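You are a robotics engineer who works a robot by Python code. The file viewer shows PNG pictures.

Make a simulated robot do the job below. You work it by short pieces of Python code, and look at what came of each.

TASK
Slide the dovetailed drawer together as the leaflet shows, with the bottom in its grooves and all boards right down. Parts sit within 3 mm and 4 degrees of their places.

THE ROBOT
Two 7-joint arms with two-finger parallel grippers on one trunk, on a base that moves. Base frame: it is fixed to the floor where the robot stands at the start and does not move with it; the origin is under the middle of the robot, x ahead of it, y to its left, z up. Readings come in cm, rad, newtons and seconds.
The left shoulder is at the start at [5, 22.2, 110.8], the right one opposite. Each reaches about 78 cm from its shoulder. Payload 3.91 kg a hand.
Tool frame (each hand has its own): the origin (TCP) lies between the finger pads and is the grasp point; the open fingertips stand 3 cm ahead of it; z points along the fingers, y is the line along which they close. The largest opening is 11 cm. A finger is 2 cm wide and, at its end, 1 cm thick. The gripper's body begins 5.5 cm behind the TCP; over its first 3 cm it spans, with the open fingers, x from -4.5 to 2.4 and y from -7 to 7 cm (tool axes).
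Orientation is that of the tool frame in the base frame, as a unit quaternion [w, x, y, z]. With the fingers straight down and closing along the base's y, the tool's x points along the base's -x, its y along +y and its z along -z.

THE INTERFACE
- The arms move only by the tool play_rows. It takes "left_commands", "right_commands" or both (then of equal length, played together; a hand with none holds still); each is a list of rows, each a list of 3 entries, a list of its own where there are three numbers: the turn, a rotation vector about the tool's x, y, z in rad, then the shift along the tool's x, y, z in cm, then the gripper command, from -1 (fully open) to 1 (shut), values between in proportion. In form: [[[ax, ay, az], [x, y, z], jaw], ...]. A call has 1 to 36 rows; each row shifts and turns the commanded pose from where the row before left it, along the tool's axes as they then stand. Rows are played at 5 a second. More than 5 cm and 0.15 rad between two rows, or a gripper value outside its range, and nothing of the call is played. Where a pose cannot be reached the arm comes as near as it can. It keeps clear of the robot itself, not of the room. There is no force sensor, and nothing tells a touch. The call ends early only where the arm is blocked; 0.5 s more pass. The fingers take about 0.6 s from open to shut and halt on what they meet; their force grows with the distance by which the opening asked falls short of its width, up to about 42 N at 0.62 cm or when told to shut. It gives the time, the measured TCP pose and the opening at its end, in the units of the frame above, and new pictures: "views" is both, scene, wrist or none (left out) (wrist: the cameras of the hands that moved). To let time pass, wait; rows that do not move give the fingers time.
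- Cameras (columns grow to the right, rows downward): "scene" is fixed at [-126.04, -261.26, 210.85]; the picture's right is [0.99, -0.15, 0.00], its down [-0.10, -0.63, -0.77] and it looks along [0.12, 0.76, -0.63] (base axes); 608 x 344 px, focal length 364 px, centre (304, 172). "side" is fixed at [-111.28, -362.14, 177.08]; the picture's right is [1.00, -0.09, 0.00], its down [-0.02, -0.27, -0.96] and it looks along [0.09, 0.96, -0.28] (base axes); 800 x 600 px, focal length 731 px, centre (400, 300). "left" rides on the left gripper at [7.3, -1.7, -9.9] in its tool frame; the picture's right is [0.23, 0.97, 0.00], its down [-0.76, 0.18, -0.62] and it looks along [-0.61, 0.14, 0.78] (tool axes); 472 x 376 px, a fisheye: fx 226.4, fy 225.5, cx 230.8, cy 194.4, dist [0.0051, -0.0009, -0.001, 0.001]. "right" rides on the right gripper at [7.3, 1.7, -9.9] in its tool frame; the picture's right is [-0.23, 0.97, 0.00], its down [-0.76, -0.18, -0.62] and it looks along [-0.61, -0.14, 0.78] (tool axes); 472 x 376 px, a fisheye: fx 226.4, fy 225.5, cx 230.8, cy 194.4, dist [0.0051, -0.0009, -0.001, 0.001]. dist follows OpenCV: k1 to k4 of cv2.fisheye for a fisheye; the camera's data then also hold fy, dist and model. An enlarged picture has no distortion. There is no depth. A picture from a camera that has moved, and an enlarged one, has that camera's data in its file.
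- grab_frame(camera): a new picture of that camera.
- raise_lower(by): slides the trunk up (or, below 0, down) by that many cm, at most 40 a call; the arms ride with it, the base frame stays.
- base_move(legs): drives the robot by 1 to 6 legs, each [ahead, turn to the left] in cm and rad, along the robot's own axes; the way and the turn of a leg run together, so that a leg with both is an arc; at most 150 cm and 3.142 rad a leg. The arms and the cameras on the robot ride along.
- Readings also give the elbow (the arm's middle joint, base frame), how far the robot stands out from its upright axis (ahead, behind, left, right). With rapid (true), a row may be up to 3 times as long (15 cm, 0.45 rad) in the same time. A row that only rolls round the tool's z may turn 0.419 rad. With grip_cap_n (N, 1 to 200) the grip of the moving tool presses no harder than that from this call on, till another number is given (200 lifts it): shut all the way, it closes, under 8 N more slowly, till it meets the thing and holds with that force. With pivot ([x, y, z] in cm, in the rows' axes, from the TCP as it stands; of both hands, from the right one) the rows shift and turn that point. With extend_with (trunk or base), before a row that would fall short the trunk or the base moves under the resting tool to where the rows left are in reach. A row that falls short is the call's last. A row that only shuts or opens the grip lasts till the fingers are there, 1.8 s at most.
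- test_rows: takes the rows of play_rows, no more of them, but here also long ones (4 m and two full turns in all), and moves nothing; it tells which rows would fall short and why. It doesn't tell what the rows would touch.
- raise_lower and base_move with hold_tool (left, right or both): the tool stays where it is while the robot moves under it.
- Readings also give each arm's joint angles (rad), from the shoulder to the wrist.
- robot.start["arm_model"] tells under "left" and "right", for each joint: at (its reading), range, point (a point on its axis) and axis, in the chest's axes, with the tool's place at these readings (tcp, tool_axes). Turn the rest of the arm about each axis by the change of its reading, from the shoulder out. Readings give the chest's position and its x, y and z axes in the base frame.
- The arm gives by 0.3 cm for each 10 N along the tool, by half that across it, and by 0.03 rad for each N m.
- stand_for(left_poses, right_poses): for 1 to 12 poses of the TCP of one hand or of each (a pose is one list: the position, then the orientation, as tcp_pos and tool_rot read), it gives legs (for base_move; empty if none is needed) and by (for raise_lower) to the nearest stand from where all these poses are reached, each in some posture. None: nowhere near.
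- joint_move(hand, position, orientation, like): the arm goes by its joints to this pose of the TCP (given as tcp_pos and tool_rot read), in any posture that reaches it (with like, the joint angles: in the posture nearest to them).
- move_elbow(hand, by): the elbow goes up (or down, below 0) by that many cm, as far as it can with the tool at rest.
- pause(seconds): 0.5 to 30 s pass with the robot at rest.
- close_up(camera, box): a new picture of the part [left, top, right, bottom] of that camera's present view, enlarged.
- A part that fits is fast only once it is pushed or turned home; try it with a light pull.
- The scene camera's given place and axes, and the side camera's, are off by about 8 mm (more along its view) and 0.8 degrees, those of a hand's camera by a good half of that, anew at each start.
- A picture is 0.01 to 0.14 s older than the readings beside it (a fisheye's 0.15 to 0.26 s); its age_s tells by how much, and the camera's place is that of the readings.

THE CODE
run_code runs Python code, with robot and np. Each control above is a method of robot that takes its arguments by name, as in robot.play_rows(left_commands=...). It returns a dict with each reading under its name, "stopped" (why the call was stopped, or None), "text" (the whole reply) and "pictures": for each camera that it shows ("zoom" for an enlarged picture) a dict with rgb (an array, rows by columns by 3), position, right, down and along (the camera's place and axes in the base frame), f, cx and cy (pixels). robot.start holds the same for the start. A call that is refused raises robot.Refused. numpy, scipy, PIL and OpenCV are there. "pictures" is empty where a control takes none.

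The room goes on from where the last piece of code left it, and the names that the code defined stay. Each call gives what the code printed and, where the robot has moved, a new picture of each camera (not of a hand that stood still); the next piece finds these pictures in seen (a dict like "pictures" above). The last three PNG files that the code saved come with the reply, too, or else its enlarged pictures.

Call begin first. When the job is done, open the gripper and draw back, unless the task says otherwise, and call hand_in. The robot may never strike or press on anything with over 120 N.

Request:
begin()

```text
The code runs in /workdir/runs/start0.
time_s: 0.0
left_tcp_pos: [29.35, 17.36, 107.67]
left_tool_rot: [0.0, 0.0, 1.0, 0.0]
left_width: 11.0
left_joint angles: [1.653, 0.827, -1.012, 2.227, -1.117, 2.011, -1.621]
left_elbow: [26.15, 42.97, 113.47]
right_tcp_pos: [26.76, -7.84, 118.6]
right_tool_rot: [0.0, 0.001, 1.0, 0.003]
right_width: 10.99
right_joint angles: [2.046, 0.44, -1.084, 1.89, -0.88, 2.011, -1.415]
right_elbow: [29.0, -33.38, 124.23]
trunk travel left (down, up): [-35.0, 13.2]
robot x, y, heading: [0.28, -0.03, -0.001]
stands out: [35.8, 29.3, 49.9, 39.9]
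chest position: [-0.09, 0.07, 110.83]
chest axes: [[1.0, 0.0, 0.0], [0.0, 1.0, 0.0], [0.0, 0.0, 1.0]]
at 0 s; pictures: scene, right, left, side
```

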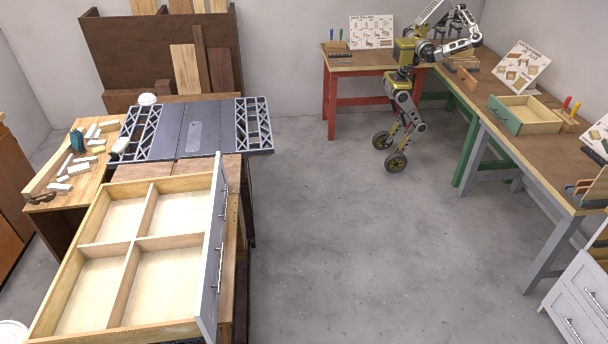

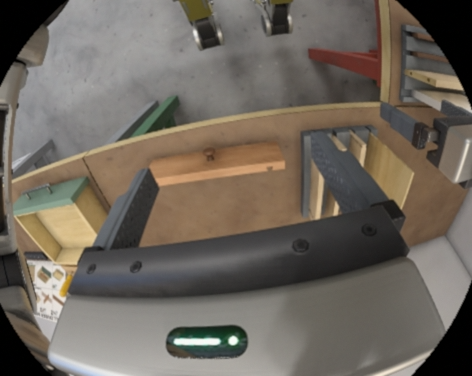

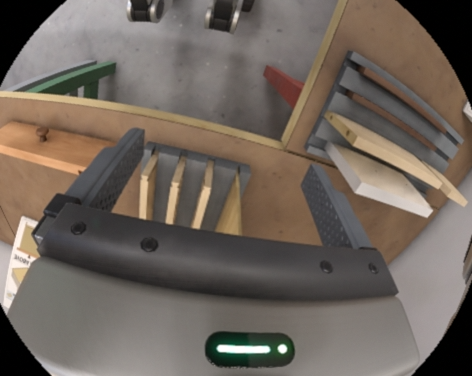

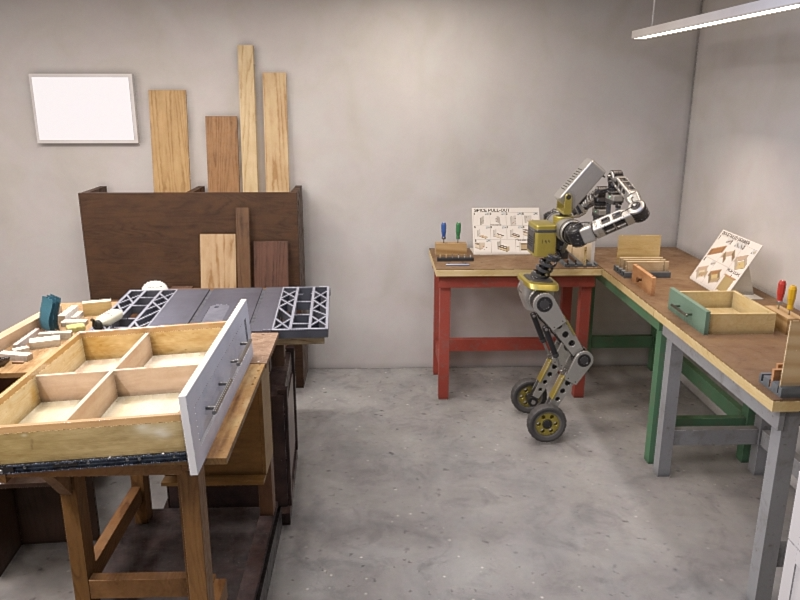

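```python
import numpy as np
from PIL import Image
def sv(p,name):
    Image.fromarray(np.asarray(p['rgb']).astype(np.uint8)).save(name)
r=robot.close_up(camera='side',box=[680,220,780,300]); print(r['text']); sv(r['pictures']['zoom'],'a.png')
r=robot.close_up(camera='scene',box=[485,35,560,100]); sv(r['pictures']['zoom'],'b.png')
r=robot.close_up(camera='side',box=[595,220,695,305]); sv(r['pictures']['zoom'],'c.png')
print(robot.start.keys()); print(robot.start['arm_model'])
```

```text
7.50 times; it has an f, cx and cy of its own
dict_keys(['stopped', 'text', 'time_s', 'left_tcp_pos', 'left_tool_rot', 'left_width', 'left_joint angles', 'left_elbow', 'right_tcp_pos', 'right_tool_rot', 'right_width', 'right_joint angles', 'right_elbow', 'trunk travel left (down, up)', 'robot x, y, heading', 'stands out', 'chest position', 'chest axes', 'pictures', 'arm_model'])
{'left': {'at': [1.65213, 0.82694, -1.01159, 2.22634, -1.11649, 2.00992, -1.62211], 'range': [[-1.15192, 2.96706], [-0.40143, 2.56563], [-2.56563, 2.56563], [0.03491, 2.51327], [-2.86234, 2.86234], [-2.00713, 2.00713], [-3.00197, 3.00197]], 'point': [[5.0, 15.78, 0.0], [5.0, 22.22, 0.0], [11.02, 28.79, 0.49], [26.24, 42.98, 2.8], [28.45, 35.12, 7.51], [29.38, 17.42, 15.85], [29.38, 17.42, 10.35]], 'axis': [[0.0, -1.0, 0.0], [-0.0813, 0.0, 0.9967], [-0.6748, -0.7359, -0.055], [0.458, -0.3592, -0.8132], [-0.0473, 0.9036, -0.4257], [0.9986, 0.0521, -0.0002], [0.0002, 0.0006, 1.0]], 'slides': [False, False, False, False, False, False, False], 'tcp': [29.37, 17.41, -3.15], 'tool_axes': [[-1.0, -0.0009, 0.0002], [-0.0009, 1.0, -0.0006], [-0.0002, -0.0006, -1.0]]}, 'right': {'at': [2.04518, 0.43965, -1.08437, 1.89106, -0.87912, 2.00992, -1.41616], 'range': [[-1.15192, 2.96706], [-0.40143, 2.56563], [-2.56563, 2.56563],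 [0.03491, 2.51327], [-2.86234, 2.86234], [-2.00713, 2.00713], [-3.00197, 3.00197]], 'point': [[5.0, -15.78, 0.0], [5.0, -22.22, 0.0], [12.19, -26.02, 3.69], [29.2, -33.29, 13.48], [29.53, -25.36, 18.57], [26.82, -7.87, 26.95], [26.82, -7.86, 21.45]], 'axis': [[0.0, -1.0, 0.0], [0.4568, 0.0, -0.8896], [0.805, -0.4257, 0.4133], [-0.5808, -0.4231, 0.6955], [-0.1383, 0.8932, 0.4278], [-0.9883, -0.1526, -0.001], [0.0006, 0.003, -1.0]], 'slides': [False, False, False, False, False, False, False], 'tcp': [26.83, -7.81, 7.95], 'tool_axes': [[-1.0, 0.0015, -0.0006], [0.0015, 1.0, 0.003], [0.0006, 0.003, -1.0]]}}
at 0 s; pictures: a.png, b.png, c.png
```

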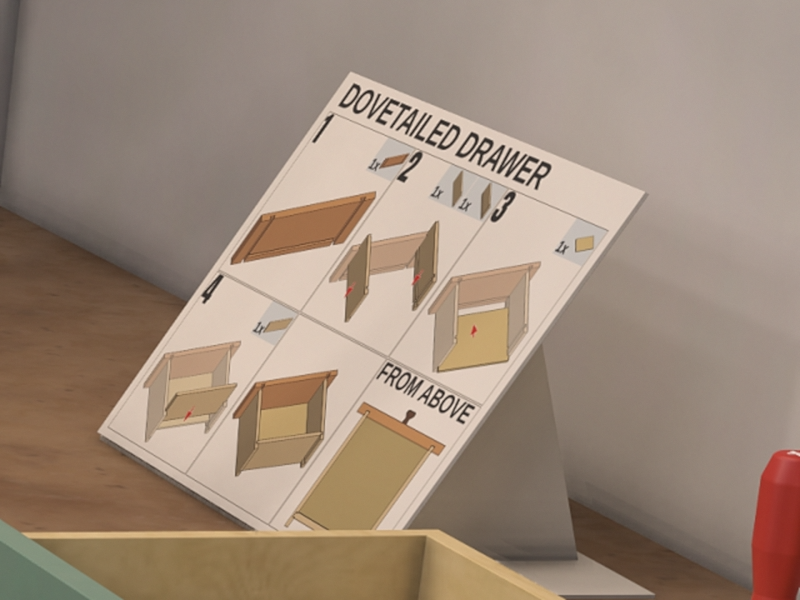

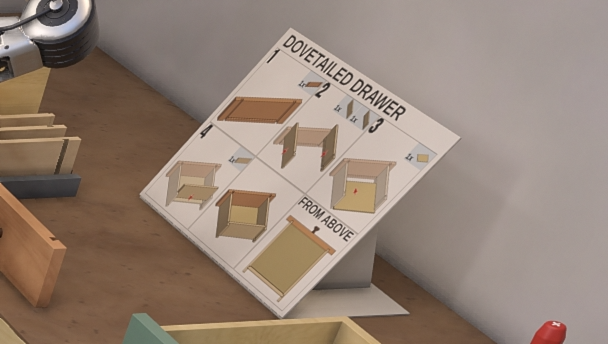

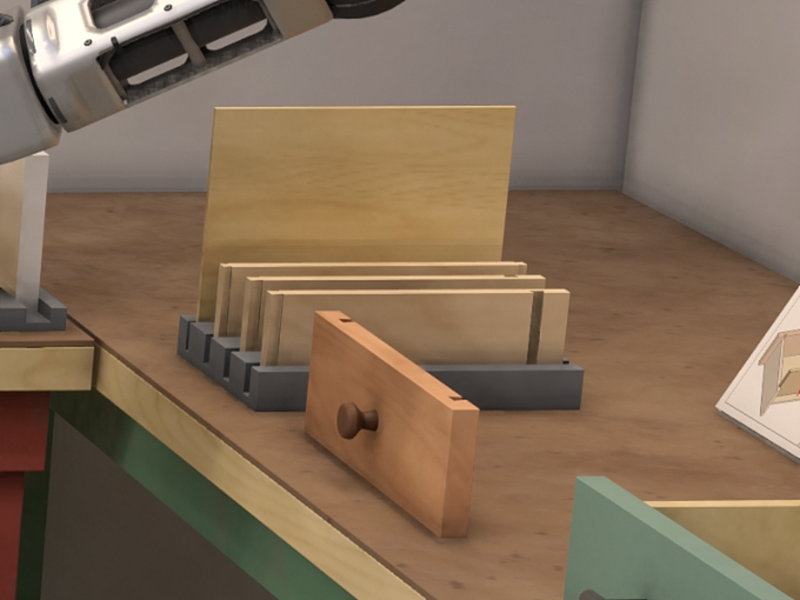

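```python
r=robot.close_up(camera='side',box=[705,228,765,273]); sv(r['pictures']['zoom'],'a.png')
r=robot.close_up(camera='side',box=[690,252,746,294]); sv(r['pictures']['zoom'],'b.png')
r=robot.close_up(camera='scene',box=[430,40,500,100]); sv(r['pictures']['zoom'],'c.png')
```

```text
at 0 s; pictures: a.png, b.png, c.png
```

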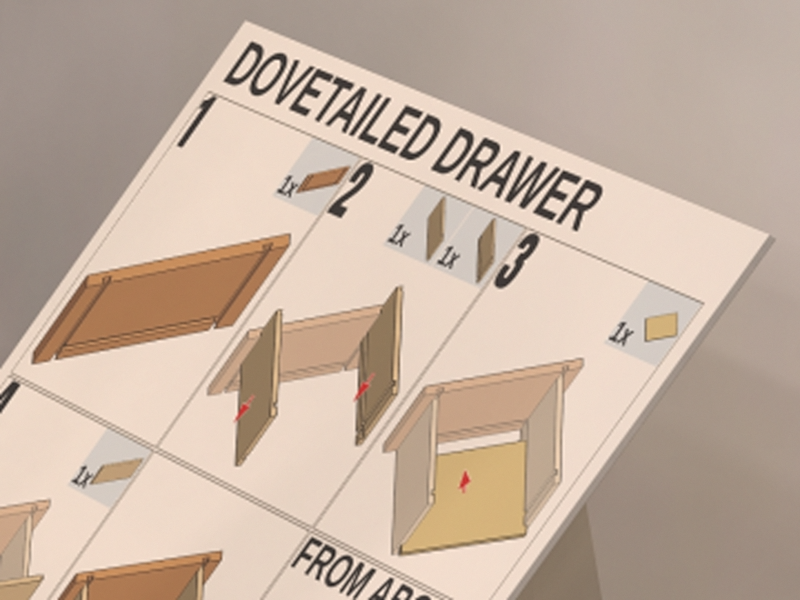

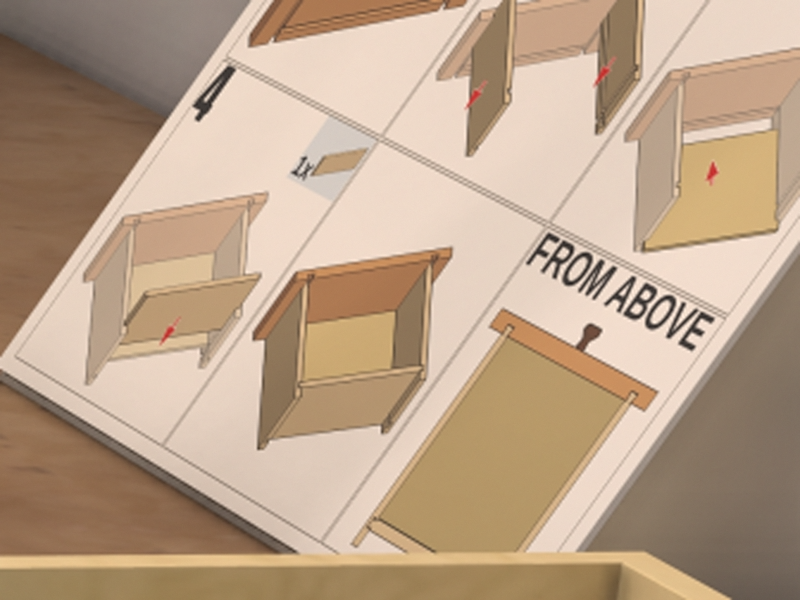

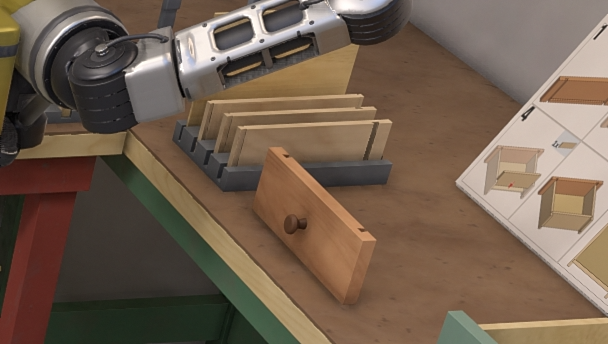

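```python
for k,p in robot.start['pictures'].items():
    print(k,{a:(b if a!='rgb' else b.shape) for a,b in p.items()})
r=robot.close_up(camera='right',box=[130,100,310,230]); z=r['pictures']['zoom']; sv(z,'a.png'); print({a:(b if a!='rgb' else b.shape) for a,b in z.items()}); zr0=z
r=robot.close_up(camera='left',box=[120,125,270,245]); z=r['pictures']['zoom']; sv(z,'b.png'); zl0=z
r=robot.close_up(camera='right',box=[280,110,430,230]); z=r['pictures']['zoom']; sv(z,'c.png'); zr1=z
```

```text
scene {'position': array([-126.04, -261.26,  210.85]), 'right': array([ 0.9882, -0.1533,  0.    ]), 'down': array([-0.0973, -0.6272, -0.7728]), 'along': array([ 0.1185,  0.7637, -0.6347]), 'f': 363.5, 'cx': 304.0, 'cy': 172.0, 'age_s': 0.099, 'rgb': (344, 608, 3)}
right {'position': array([ 19.41,  -6.08, 128.64]), 'right': array([0.2307, 0.973 , 0.0031]), 'down': array([ 0.7604, -0.1822,  0.6233]), 'along': array([ 0.607 , -0.1414, -0.7819]), 'f': 226.4, 'cx': 230.8, 'cy': 194.4, 'fy': 225.5, 'dist': array([ 0.0051, -0.0009, -0.001 ,  0.001 ]), 'model': 'fisheye', 'age_s': 0.208, 'rgb': (376, 472, 3)}
left {'position': array([ 21.88,  15.7 , 117.56]), 'right': array([-0.2296,  0.9733, -0.0021]), 'down': array([0.7617, 0.181 , 0.6221]), 'along': array([ 0.6059,  0.1412, -0.7829]), 'f': 226.4, 'cx': 230.8, 'cy': 194.4, 'fy': 225.5, 'dist': array([ 0.0051, -0.0009, -0.001 ,  0.001 ]), 'model': 'fisheye', 'age_s': 0.218, 'rgb': (376, 472, 3)}
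side {'position': array([-111.28, -362.14,  177.08]), 'right': array([ 0.9959, -0.09  ,  0.    ]), 'down': array([-0.0248, -0.2743, -0.9613]), 'along': array([ 0.0865,  0.9574, -0.2754]), 'f': 731.3, 'cx': 400.0, 'cy': 300.0, 'age_s': 0.086, 'rgb': (600, 800, 3)}
{'position': array([ 19.41,  -6.08, 128.64]), 'right': array([0.2307, 0.973 , 0.0031]), 'down': array([ 0.7604, -0.1822,  0.6233]), 'along': array([ 0.607 , -0.1414, -0.7819]), 'f': 525.8, 'cx': 267.6, 'cy': 316.8, 'age_s': 0.208, 'rgb': (472, 472, 3)}
at 0 s; pictures: a.png, b.png, c.png
```

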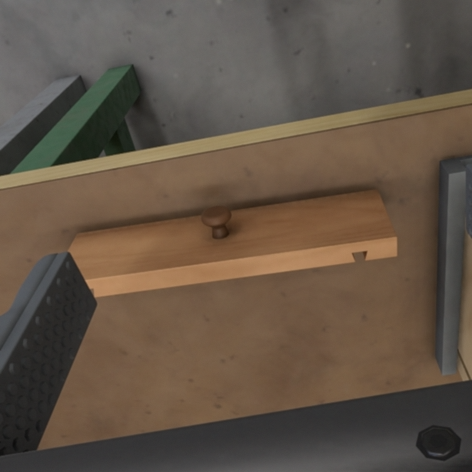

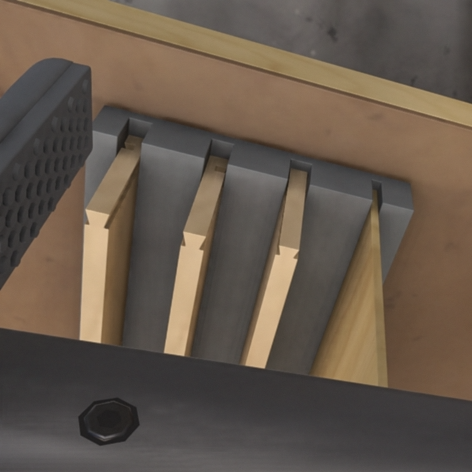

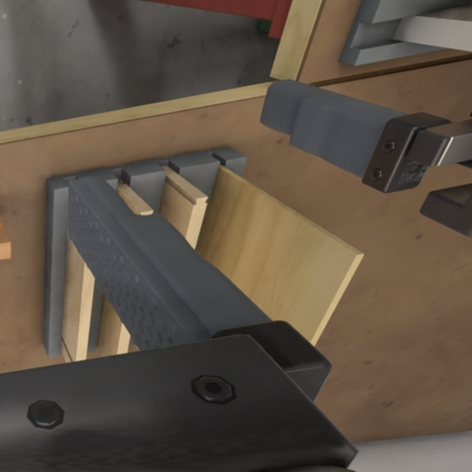

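```python
import cv2
from scipy.spatial.transform import Rotation as Rot
from scipy.optimize import least_squares
def ray(p,u,v):
    if p.get('model')=='fisheye':
        x=(u-p['cx'])/p['f']; y=(v-p['cy'])/p['fy']; td=np.hypot(x,y); th=td; k=p['dist']
        for _ in range(10):
            th=td/(1+k[0]*th**2+k[1]*th**4+k[2]*th**6+k[3]*th**8)
        s=np.sin(th)/max(td,1e-9); d=np.array([x*s,y*s,np.cos(th)])
    else:
        d=np.array([(u-p['cx'])/p['f'],(v-p['cy'])/p['f'],1.0])
    D=d[0]*np.array(p['right'])+d[1]*np.array(p['down'])+d[2]*np.array(p['along'])
    return np.array(p['position'],float),D/np.linalg.norm(D)
def proj(p,X):
    d=np.array(X,float)-p['position']; x,y,z=d@p['right'],d@p['down'],d@p['along']
    if p.get('model')=='fisheye':
        r=np.hypot(x,y); th=np.arctan2(r,z); k=p['dist']; td=th*(1+k[0]*th**2+k[1]*th**4+k[2]*th**6+k[3]*th**8)
        return np.array([p['cx']+p['f']*td*x/max(r,1e-9),p['cy']+p['fy']*td*y/max(r,1e-9)])
    return np.array([p['cx']+p['f']*x/z,p['cy']+p['f']*y/z])
def tri(*obs):
    A=np.zeros((3,3));b=np.zeros(3);rs=[]
    for p,u,v in obs:
        o,d=ray(p,u,v); M=np.eye(3)-np.outer(d,d); A+=M; b+=M@o; rs.append((o,M))
    X=np.linalg.solve(A,b)
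    return X.round(2),[round(float(np.linalg.norm(M@(X-o))),2) for o,M in rs]
def onz(p,u,v,z):
    o,d=ray(p,u,v); return (o+d*(z-o[2])/d[2]).round(2)
def onplane(p,u,v,n,c):
    o,d=ray(p,u,v); n=np.array(n,float); return (o+d*(c-o@n)/(d@n)).round(2)
zs=robot.close_up(camera='side',box=[595,220,695,305])['pictures']['zoom']
print('front top +y near',tri((zr0,397,238),(zs,315,312)))
print('front top +y far',tri((zr0,398,256),(zs,337,311)))
print('front bot +y near',tri((zr0,379,190),(zs,305,432)))
print('knob',tri((zr0,216,216),(zs,348,420)))
print('side1 tip',tri((zl0,96,211),(zs,267,292)))
print('b2 tip',tri((zl0,193,235),(zs,245,277)))
print('b3 tip',tri((zl0,289,249),(zs,220,263)))
print('bottom top near',tri((zr1,362,255),(zs,215,107)))
print('rack', tri((zl0,412,182),(zs,178,353)))
```

```text
front top +y near (array([44.14, -0.46, 89.4 ]), [0.05, 0.05])
front top +y far (array([45.85, -0.53, 89.48]), [0.01, 0.01])
front bot +y near (array([44.13, -0.45, 80.16]), [0.12, 0.12])
knob (array([ 40.66, -15.86,  85.12]), [0.08, 0.08])
side1 tip (array([43.31,  6.69, 89.29]), [0.06, 0.06])
b2 tip (array([43.62, 11.78, 89.32]), [0.03, 0.03])
b3 tip (array([43.58, 16.96, 89.2 ]), [0.13, 0.13])
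bottom top near (array([ 44.87,  23.91, 100.1 ]), [0.21, 0.21])
rack (array([43.43, 24.41, 80.1 ]), [0.51, 0.51])
at 0 s; pictures: 011_zoom.png
```

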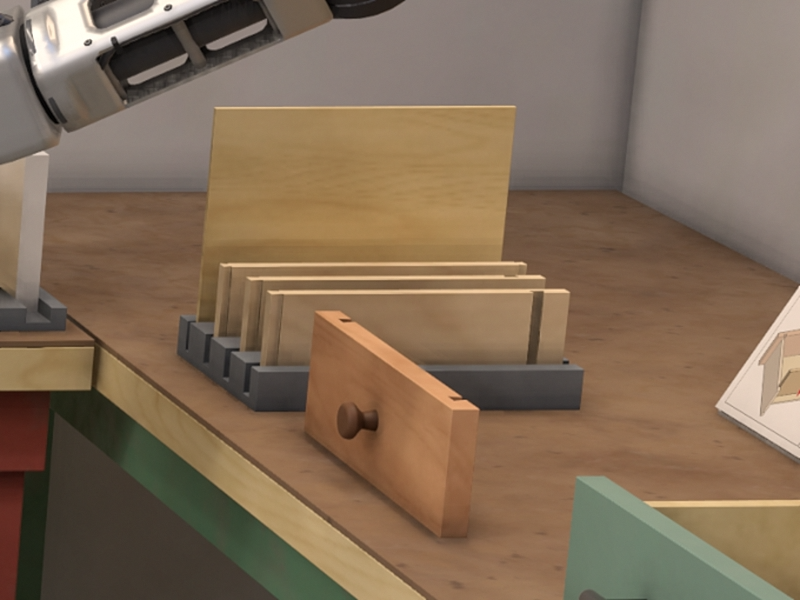

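```python
S=dict(robot.start); JAW={'left':-1.0,'right':-1.0}
def upd(r):
    for k,v in r.items():
        if k not in('pictures','text'): S[k]=v
    return r
def q2R(q): return Rot.from_quat([q[1],q[2],q[3],q[0]])
def R2q(R):
    x=R.as_quat(); return [float(x[3]),float(x[0]),float(x[1]),float(x[2])]
def pose(h): return np.array(S[h+'_tcp_pos'],float),q2R(S[h+'_tool_rot'])
def RM(z,y):
    z=np.array(z,float);z/=np.linalg.norm(z);y=np.array(y,float);y-=z*(y@z);y/=np.linalg.norm(y)
    return Rot.from_matrix(np.c_[np.cross(y,z),y,z])
DOWN=RM([0,0,-1],[0,1,0])
def Rz(deg): return Rot.from_euler('z',deg,degrees=True)
def Ry(deg): return Rot.from_euler('y',deg,degrees=True)
def Rx(deg): return Rot.from_euler('x',deg,degrees=True)
def mkrows(p0,R0,wps,jaw,step=3.0,astep=0.12,nmin=1):
    rows=[];p,R=p0,R0
    for wp in wps:
        p1=np.array(wp[0],float);R1=wp[1] if wp[1] is not None else R
        rv=(R.inv()*R1).as_rotvec()
        n=max(nmin,int(np.ceil(np.linalg.norm(p1-p)/step-1e-6)),int(np.ceil(np.linalg.norm(rv)/astep-1e-6)))
        for i in range(n):
            Ri=R*Rot.from_rotvec(rv*i/n)
            rows.append([[float(a) for a in rv/n],[float(a) for a in Ri.inv().apply((p1-p)/n)],float(jaw)])
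        p,R=p1,R1
    return rows
def st(h=None):
    for k in ([h] if h else ['left','right']):
        p,R=pose(k);M=R.as_matrix()
        print(k,p.round(2),'z',M[:,2].round(3),'y',M[:,1].round(3),'w',S[k+'_width'],'q',np.round(S[k+'_joint angles'],2),'elb',S[k+'_elbow'])
def go(h,pos,R=None,jaw=None,step=3.0,astep=0.12,via=(),quiet=False,**kw):
    if jaw is not None: JAW[h]=jaw
    p0,R0=pose(h)
    rows=mkrows(p0,R0,list(via)+[(pos,R)],JAW[h],step,astep)
    for i in range(0,len(rows),36):
        r=upd(robot.play_rows(**{h+'_commands':rows[i:i+36]},**kw))
        if r['stopped']:
            print('STOPPED',r['stopped']);break
    if not quiet: st(h)
    return r
def test(h,pos,R=None,via=()):
    p0,R0=pose(h)
    rows=mkrows(p0,R0,list(via)+[(pos,R)],JAW[h],1000,100)
    r=robot.test_rows(**{h+'_commands':rows}); print(r['text']); return r
def zoom(cam,box,name=None):
    z=robot.close_up(camera=cam,box=[int(round(b)) for b in box])['pictures']['zoom']
    if name: sv(z,name)
    return z
r=go('left',[56,19,116],DOWN,via=[([32,18,116],DOWN)]); print(r['text'])
r=go('right',[58,-17,108],DOWN); print(r['text'])
```

```text
left [ 55.96  19.01 116.05] z [-0.002 -0.    -1.   ] y [-0.002  1.     0.   ] w 11.0 q [ 2.09  0.26 -1.8   0.67 -1.19  1.91 -2.73] elb [30.73, 28.12, 124.73]
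time_s: 2.9
left_tcp_pos: [55.96, 19.01, 116.05]
left_tool_rot: [-0.001, -0.001, 1.0, 0.0]
left_width: 11.0
left_joint angles: [2.086, 0.265, -1.796, 0.672, -1.19, 1.909, -2.728]
left_elbow: [30.73, 28.12, 124.73]
right_tcp_pos: [26.75, -7.84, 118.61]
right_tool_rot: [0.001, 0.001, 1.0, 0.003]
right_width: 10.99
right_joint angles: [2.046, 0.44, -1.084, 1.89, -0.88, 2.011, -1.415]
right_elbow: [29.0, -33.38, 124.23]
left joints allow a turn about the tool's z of: [0.175, -5.76]
trunk travel left (down, up): [-35.0, 13.2]
robot x, y, heading: [0.28, -0.03, -0.001]
stands out: [60.6, 29.3, 34.7, 39.9]
chest position: [-0.1, 0.07, 110.82]
chest axes: [[1.0, 0.0, 0.0001], [0.0, 1.0, 0.0], [-0.0001, 0.0, 1.0]]
right [ 58.07 -16.96 108.14] z [-0.01  -0.004 -1.   ] y [-0.     1.    -0.004] w 10.99 q [ 1.91  0.27 -1.69  0.76 -1.32  1.8  -2.65] elb [32.93, -28.31, 120.55]
time_s: 5.8
left_tcp_pos: [55.94, 19.05, 116.05]
left_tool_rot: [0.0, -0.001, 1.0, 0.0]
left_width: 11.0
left_joint angles: [2.087, 0.272, -1.796, 0.684, -1.19, 1.904, -2.721]
left_elbow: [30.54, 28.26, 124.9]
right_tcp_pos: [58.07, -16.96, 108.14]
right_tool_rot: [-0.005, 0.0, 1.0, -0.002]
right_width: 10.99
right_joint angles: [1.911, 0.274, -1.689, 0.757, -1.325, 1.801, -2.651]
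right_elbow: [32.93, -28.31, 120.55]
right joints allow a turn about the tool's z of: [5.76, -0.349]
trunk travel left (down, up): [-35.0, 13.2]
robot x, y, heading: [0.28, -0.03, -0.001]
stands out: [62.8, 29.3, 34.9, 34.8]
chest position: [-0.1, 0.07, 110.87]
chest axes: [[1.0, 0.0, 0.0001], [0.0, 1.0, 0.0], [-0.0001, 0.0, 1.0]]
at 6 s; pictures: scene, right, left, side
```

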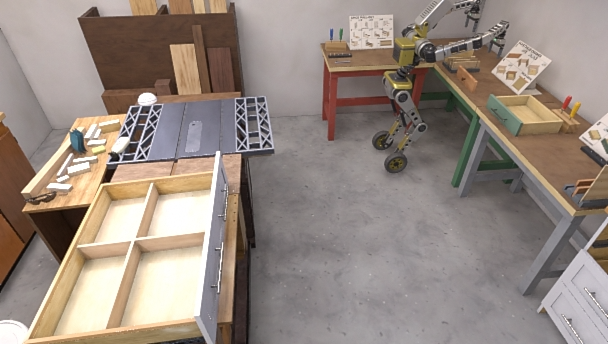

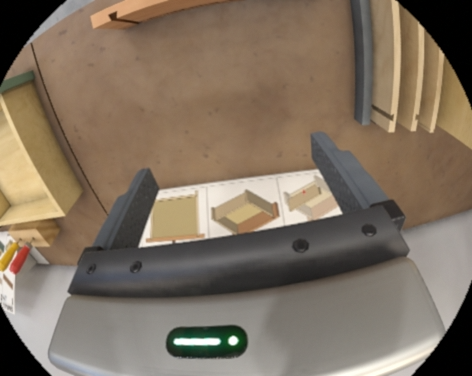

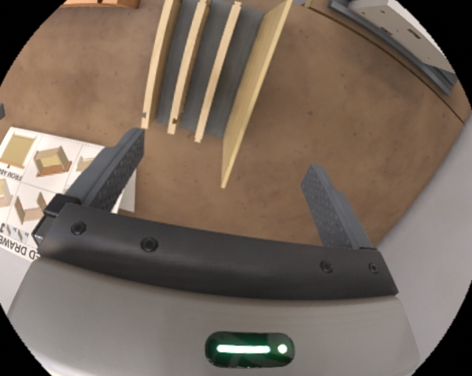

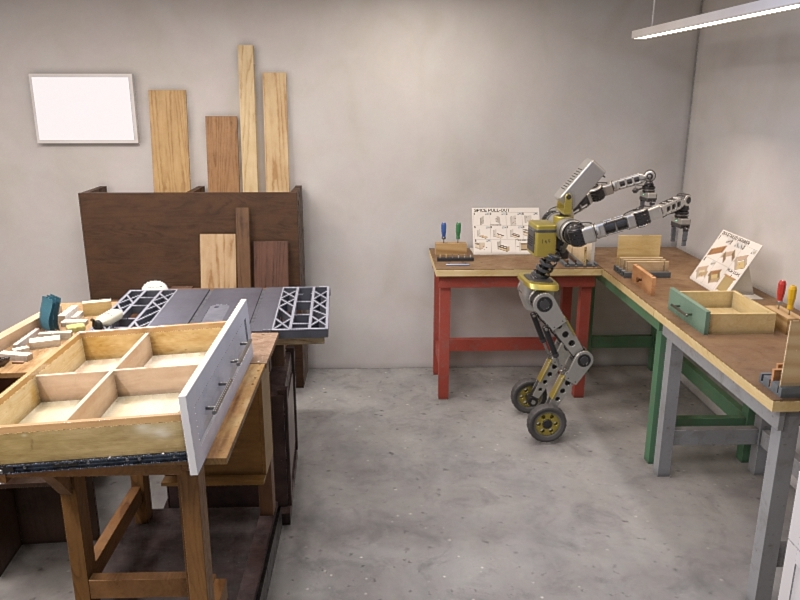

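```python
L1=seen['left'];R1=seen['right']
zl1=zoom('left',[130,80,240,190],'a.png')
zl2=zoom('left',[140,0,290,110],'b.png')
zr2=zoom('right',[140,150,340,260],'c.png')
zr3=zoom('right',[80,0,160,60])
zr4=zoom('right',[350,70,450,150])
```

```text
at 6 s; pictures: a.png, b.png, c.png
```

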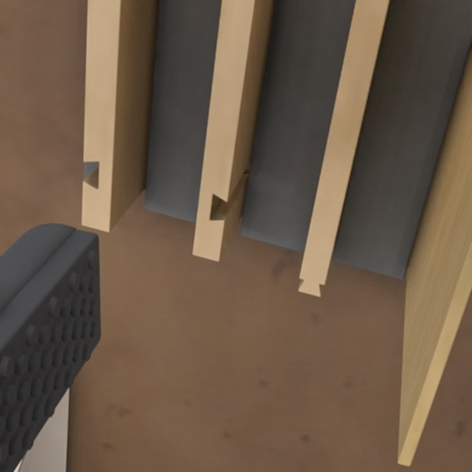

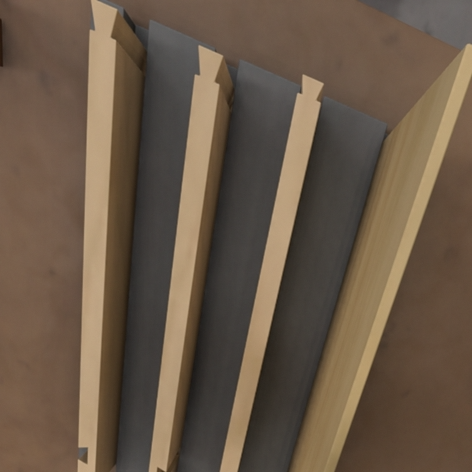

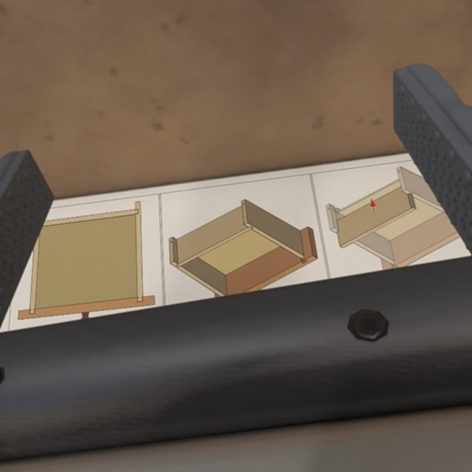

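```python
r=go('right',[62,-17,112],Ry(-42)*DOWN,views='wrist')
R2=r['pictures']['right']
```

```text
right [ 61.88 -16.89 112.14] z [ 0.678  0.008 -0.735] y [-0.008  1.     0.003] w 10.99 q [ 2.03  0.58 -1.76  1.43 -1.77  1.19 -2.24] elb [28.38, -37.0, 121.9]
at 8 s; pictures: scene, right, side
```

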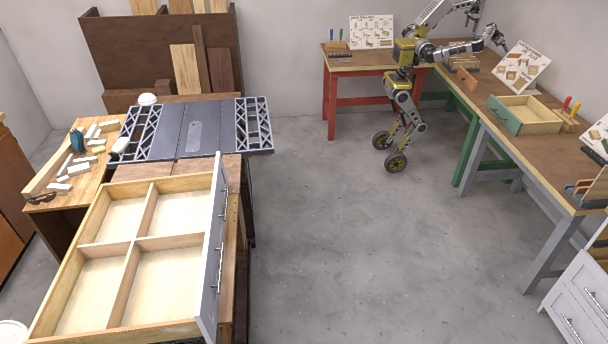

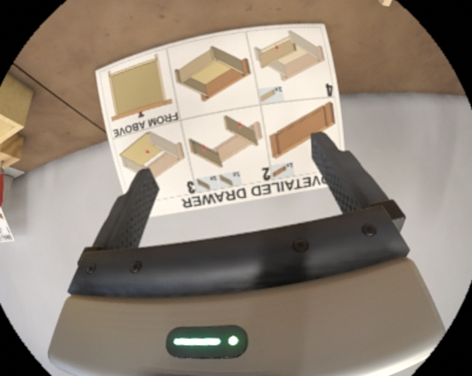

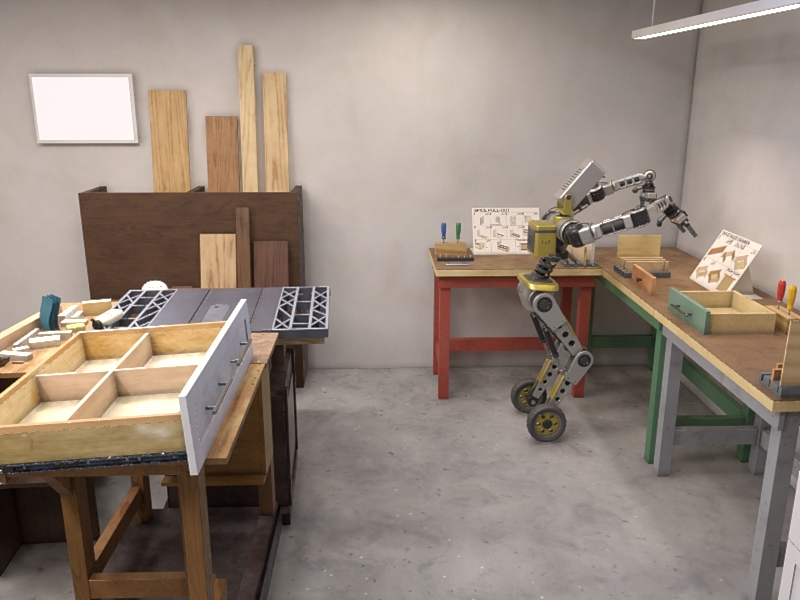

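```python
def zr(cam,box):
    z=zoom(cam,box); return np.rot90(z['rgb'],2)
a=[zr('right',b) for b in ([262,92,342,172],[185,100,265,180],[112,112,192,192])]
b=[zr('right',b) for b in ([250,18,330,98],[172,32,252,112],[100,48,180,128])]
def big(i,s=1.3): return cv2.resize(np.ascontiguousarray(i),None,fx=s,fy=s,interpolation=cv2.INTER_CUBIC)
Image.fromarray(big(np.hstack(a),1.2)).save('a.png');Image.fromarray(big(np.hstack(b),1.2)).save('b.png')
```

```text
at 8 s; pictures: a.png, b.png
```

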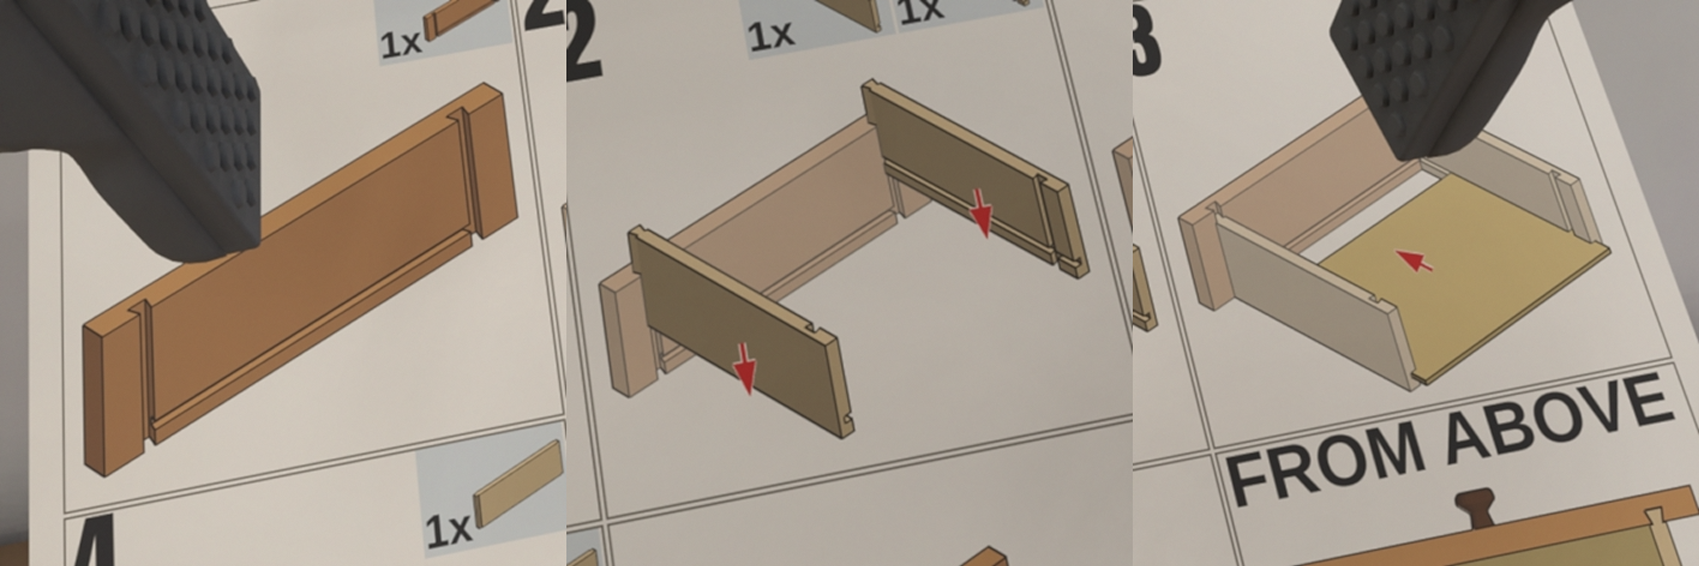

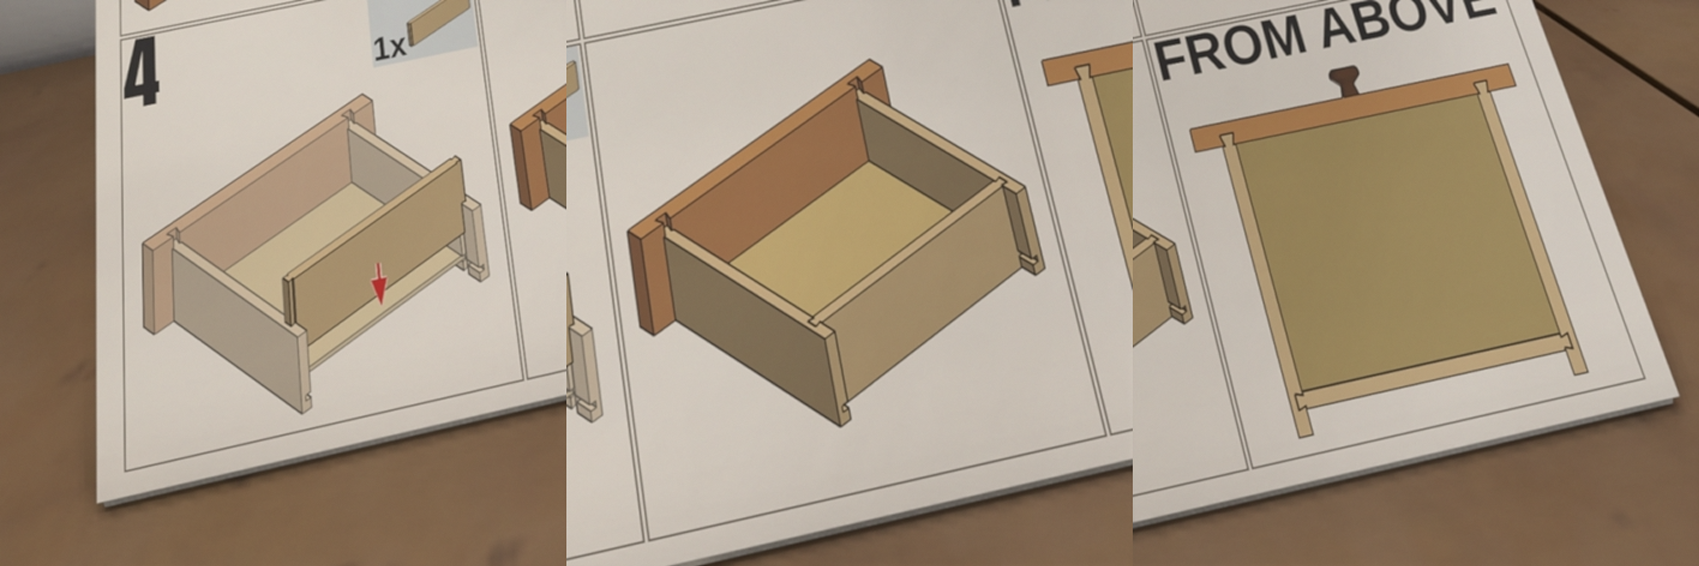

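```python
print('leaflet corners',onz(R2,96,70,80),onz(R2,324,23,80), 'edge',onz(zr0,0,186,80),onz(zr0,470,98,80))
CAL={'left':[],'right':[]}
def snap(h,boxes=([60,5,250,195],[215,5,405,195])):
    f=robot.grab_frame(camera=h); upd(f)
    zs=[zoom(h,b) for b in boxes]
    return dict(full=f['pictures'][h],z=zs,pose=pose(h))
views=[([50,-16,106],0,0),([46,-22,102],0,25),([46,-10,102],0,-25),([55,-16,104],-15,0),([50,-26,105],0,50),([50,-6,108],0,-15),([44,-16,112],10,0),([52,-20,100],-10,20)]
for p,pit,yaw in views:
    r=go('right',p,Rz(yaw)*Ry(pit)*DOWN,quiet=True)
    robot.pause(seconds=0.5)
    CAL['right'].append(snap('right')); st('right')
Image.fromarray(np.vstack([np.hstack([c['full']['rgb'] for c in CAL['right'][i:i+4]]) for i in (0,4)])).save('a.png')
```

```text
leaflet corners [ 76.37 -41.81  80.  ] [79.6   3.71 80.  ] edge [ 34.98 -36.72  80.  ] [37.15  8.37 80.  ]
right [ 49.99 -15.95 106.04] z [ 0.  0. -1.] y [0.008 1.    0.   ] w 10.99 q [ 1.98  0.55 -1.73  1.39 -1.24  1.69 -2.3 ] elb [29.42, -35.95, 120.91]
right [ 45.96 -22.14 101.98] z [ 0.001  0.004 -1.   ] y [-0.422  0.907  0.003] w 10.99 q [ 1.92  0.81 -1.72  1.67 -1.32  1.66 -2.72] elb [25.47, -42.66, 118.12]
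right [ 46.11  -9.96 101.97] z [-0.005 -0.011 -1.   ] y [ 0.422  0.907 -0.012] w 10.99 q [ 1.95  0.47 -1.76  1.57 -1.23  1.57 -1.64] elb [30.81, -33.7, 120.51]
right [ 55.01 -16.03 103.94] z [ 0.258  0.004 -0.966] y [-0.004  1.     0.003] w 10.99 q [ 1.95  0.56 -1.76  1.43 -1.45  1.45 -2.29] elb [29.6, -36.75, 120.21]
right [ 51.33 -23.05 104.57] z [ 0.076  0.03  -0.997] y [-0.565  0.825 -0.019] w 10.99 q [ 1.63  0.71 -1.24  1.44 -1.6   1.87 -3.02] elb [28.61, -40.12, 113.09]
right [ 50.07  -5.99 107.89] z [ 0.001 -0.008 -1.   ] y [ 0.266  0.964 -0.008] w 10.99 q [ 1.89  0.26 -1.53  1.21 -1.32  1.8  -1.9 ] elb [32.64, -27.88, 120.22]
right [ 43.92 -15.96 112.11] z [-0.175  0.012 -0.984] y [-0.003  1.     0.012] w 10.99 q [ 2.12  0.56 -1.73  1.41 -0.99  1.88 -2.25] elb [27.63, -36.31, 124.12]
right [ 52.   -20.09  99.94] z [ 0.167  0.052 -0.985] y [-0.349  0.937 -0.009] w 10.99 q [ 1.89  0.72 -1.78  1.55 -1.42  1.43 -2.69] elb [27.56, -40.37, 117.84]
at 25 s; pictures: scene, right, side, a.png
```

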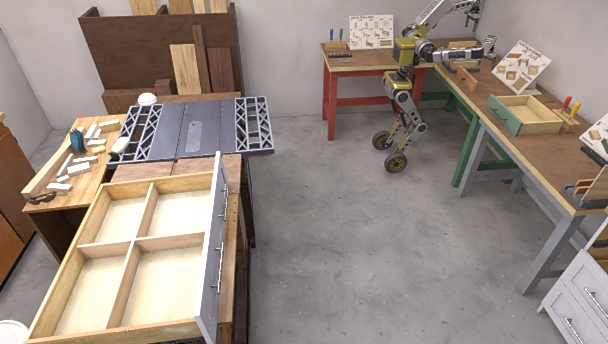

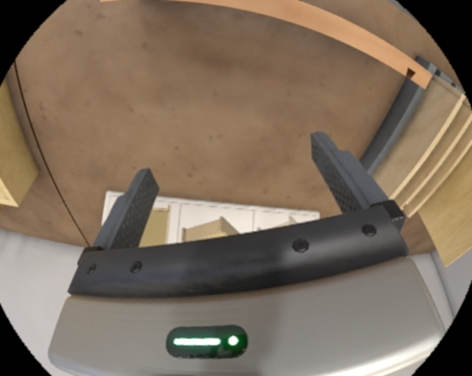

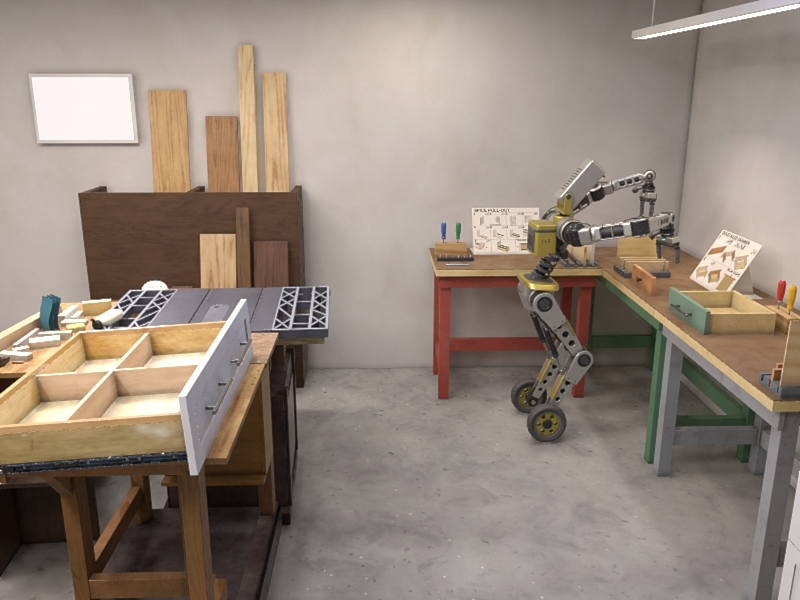

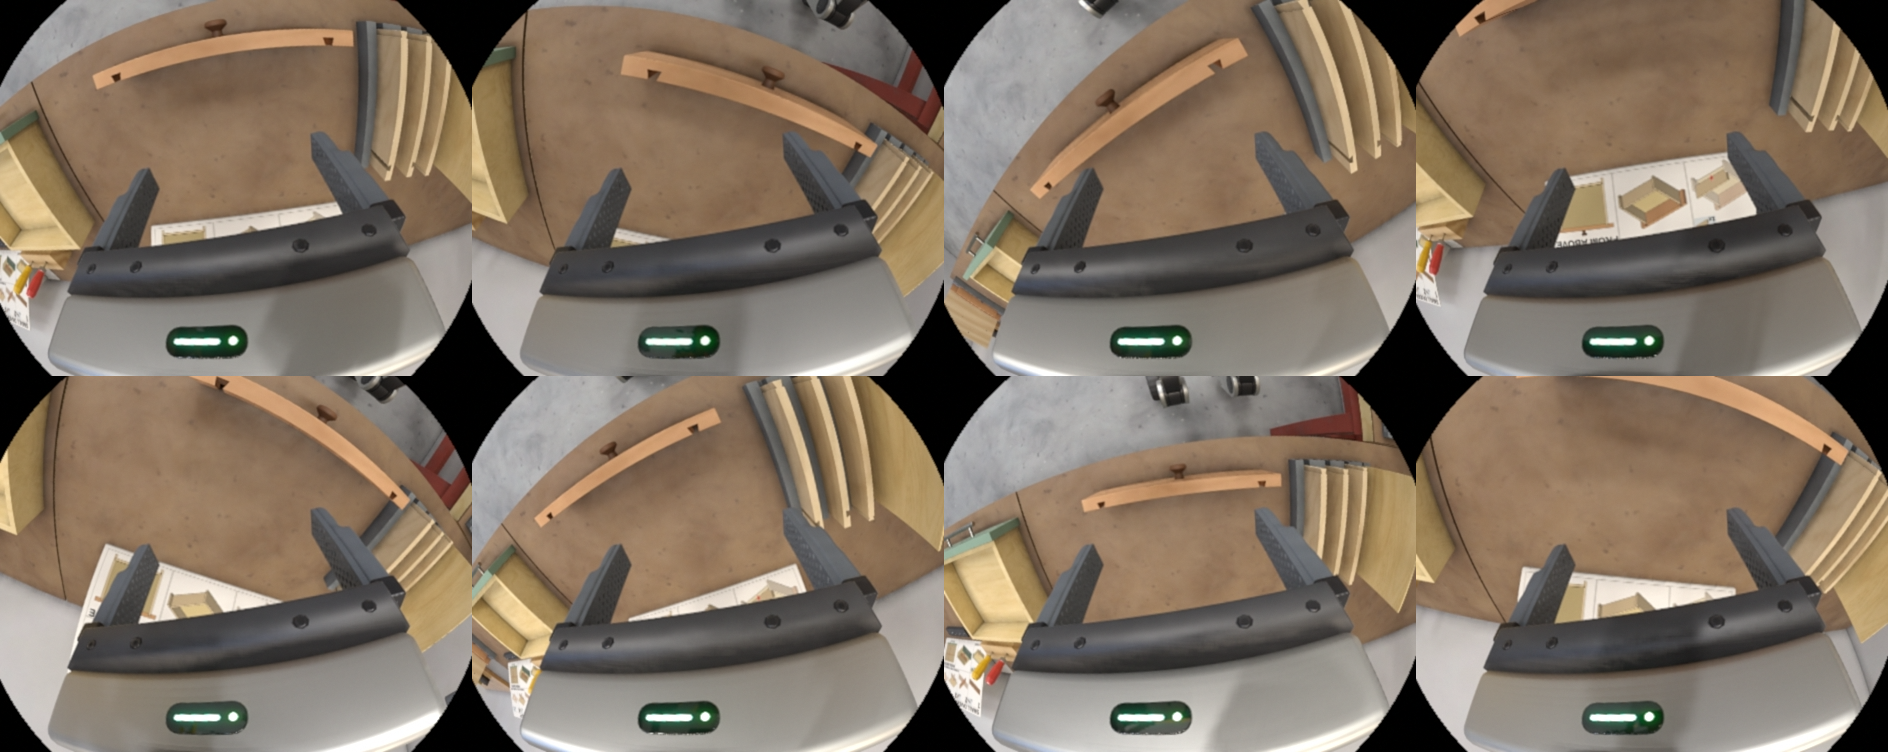

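```python
_go=go
def go(h,pos,R=None,**kw):
    r=_go(h,pos,R,**kw)
    p,Rm=pose(h); e=np.linalg.norm(p-np.array(pos)); a=(Rm.inv()*R).magnitude() if R is not None else 0
    if e>0.4 or a>0.025: print('!! off by',round(e,2),round(a,3)); print(r['text'].split('left_tcp_pos')[0])
    return r
views=[([54,-16,102],-10,-50),([56,-22,102],0,-90),([60,-16,102],0,-130)]
for p,pit,yaw in views:
    r=go('right',p,Rz(yaw)*Ry(pit)*DOWN,quiet=True)
    upd(robot.pause(seconds=0.5))
    CAL['right'].append(snap('right')); st('right')
go('right',[36,-42,108],Rz(-30)*DOWN,via=[([50,-30,106],Rz(-60)*DOWN)])
go('left',[46,0,114],DOWN)
views=[([48,-10,106],0,0),([45,-8,103],0,-20),([46,-14,103],0,25),([52,-10,104],-15,0),([42,-8,112],8,0),([50,-12,104],-10,50),([54,-8,106],0,90)]
for p,pit,yaw in views:
    r=go('left',p,Rz(yaw)*Ry(pit)*DOWN,quiet=True)
    upd(robot.pause(seconds=0.5))
    CAL['left'].append(snap('left')); st('left')
al=CAL['right'][8:]+CAL['left']
Image.fromarray(np.vstack([np.hstack([c['full']['rgb'] for c in al[i:i+5]]) for i in (0,5)])).save('a.png')
```

```text
right [ 54.15 -16.04 102.03] z [ 0.109 -0.133 -0.985] y [ 0.772  0.636 -0.   ] w 10.99 q [ 1.95  0.44 -1.86  1.31 -1.38  1.57 -1.44] elb [30.82, -32.97, 120.48]
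right [ 56.   -21.99 102.  ] z [ 0.    -0.003 -1.   ] y [1. 0. 0.] w 10.99 q [ 1.92  0.52 -1.87  1.1  -1.25  1.6  -1.03] elb [30.25, -35.01, 119.31]
right [ 60.09 -16.06 102.04] z [-0.001  0.006 -1.   ] y [ 0.767 -0.642 -0.005] w 10.99 q [ 1.86  0.23 -1.88  0.72 -1.2   1.62 -0.42] elb [33.4, -27.31, 118.92]
right [ 35.89 -42.02 107.88] z [ 0.004 -0.001 -1.   ] y [0.495 0.869 0.001] w 10.99 q [ 2.22  1.39 -1.76  1.78 -1.35  1.98 -2.19] elb [10.96, -51.18, 115.11]
left [ 4.604e+01 -2.000e-02  1.142e+02] z [-0.     0.002 -1.   ] y [-0.002  1.     0.002] w 11.0 q [ 2.15  0.1  -1.72  1.12 -1.01  1.75 -2.11] elb [29.96, 23.32, 126.91]
left [ 47.9   -9.96 105.92] z [ 0.  0. -1.] y [-0.002  1.     0.   ] w 11.0 q [ 1.98 -0.24 -1.76  0.79 -1.09  1.65 -2.13] elb [31.11, 13.15, 121.63]
left [ 45.07  -7.99 102.94] z [ 0.002 -0.002 -1.   ] y [ 0.347  0.938 -0.002] w 11.0 q [ 1.97 -0.08 -1.76  1.14 -1.12  1.54 -2.32] elb [32.44, 17.93, 121.89]
left [ 46.02 -14.14 103.1 ] z [-0.007  0.003 -1.   ] y [-0.424  0.906  0.005] w 11.0 q [ 1.95 -0.36 -1.82  0.74 -1.05  1.6  -1.65] elb [30.3, 10.04, 120.43]
left [ 52.03  -9.79 103.87] z [ 0.262 -0.002 -0.965] y [-0.002  1.    -0.002] w 11.0 q [ 2.   -0.2  -1.88  0.94 -1.23  1.4  -2.06] elb [31.26, 14.44, 122.58]
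left [ 41.95  -8.04 112.08] z [-0.136 -0.    -0.991] y [-0.002  1.     0.   ] w 11.0 q [ 2.1  -0.12 -1.68  0.98 -0.92  1.78 -2.  ] elb [30.51, 16.77, 125.7]
!! off by 0.35 0.034
time_s: 49.9

left [ 49.78 -11.81 104.14] z [ 0.107  0.122 -0.987] y [-0.743  0.669  0.002] w 11.0 q [ 1.85 -0.41 -1.58  0.57 -1.49  1.76 -1.34] elb [30.6, 8.81, 118.35]
!! off by 2.25 0.264
time_s: 51.9

left [ 52.18  -9.13 105.34] z [ 0.031  0.049 -0.998] y [-0.967  0.256 -0.017] w 11.0 q [ 1.85 -0.41 -1.55  0.37 -1.45  1.79 -1.04] elb [30.6, 8.81, 118.35]
at 52 s; pictures: scene, right, left, side
```

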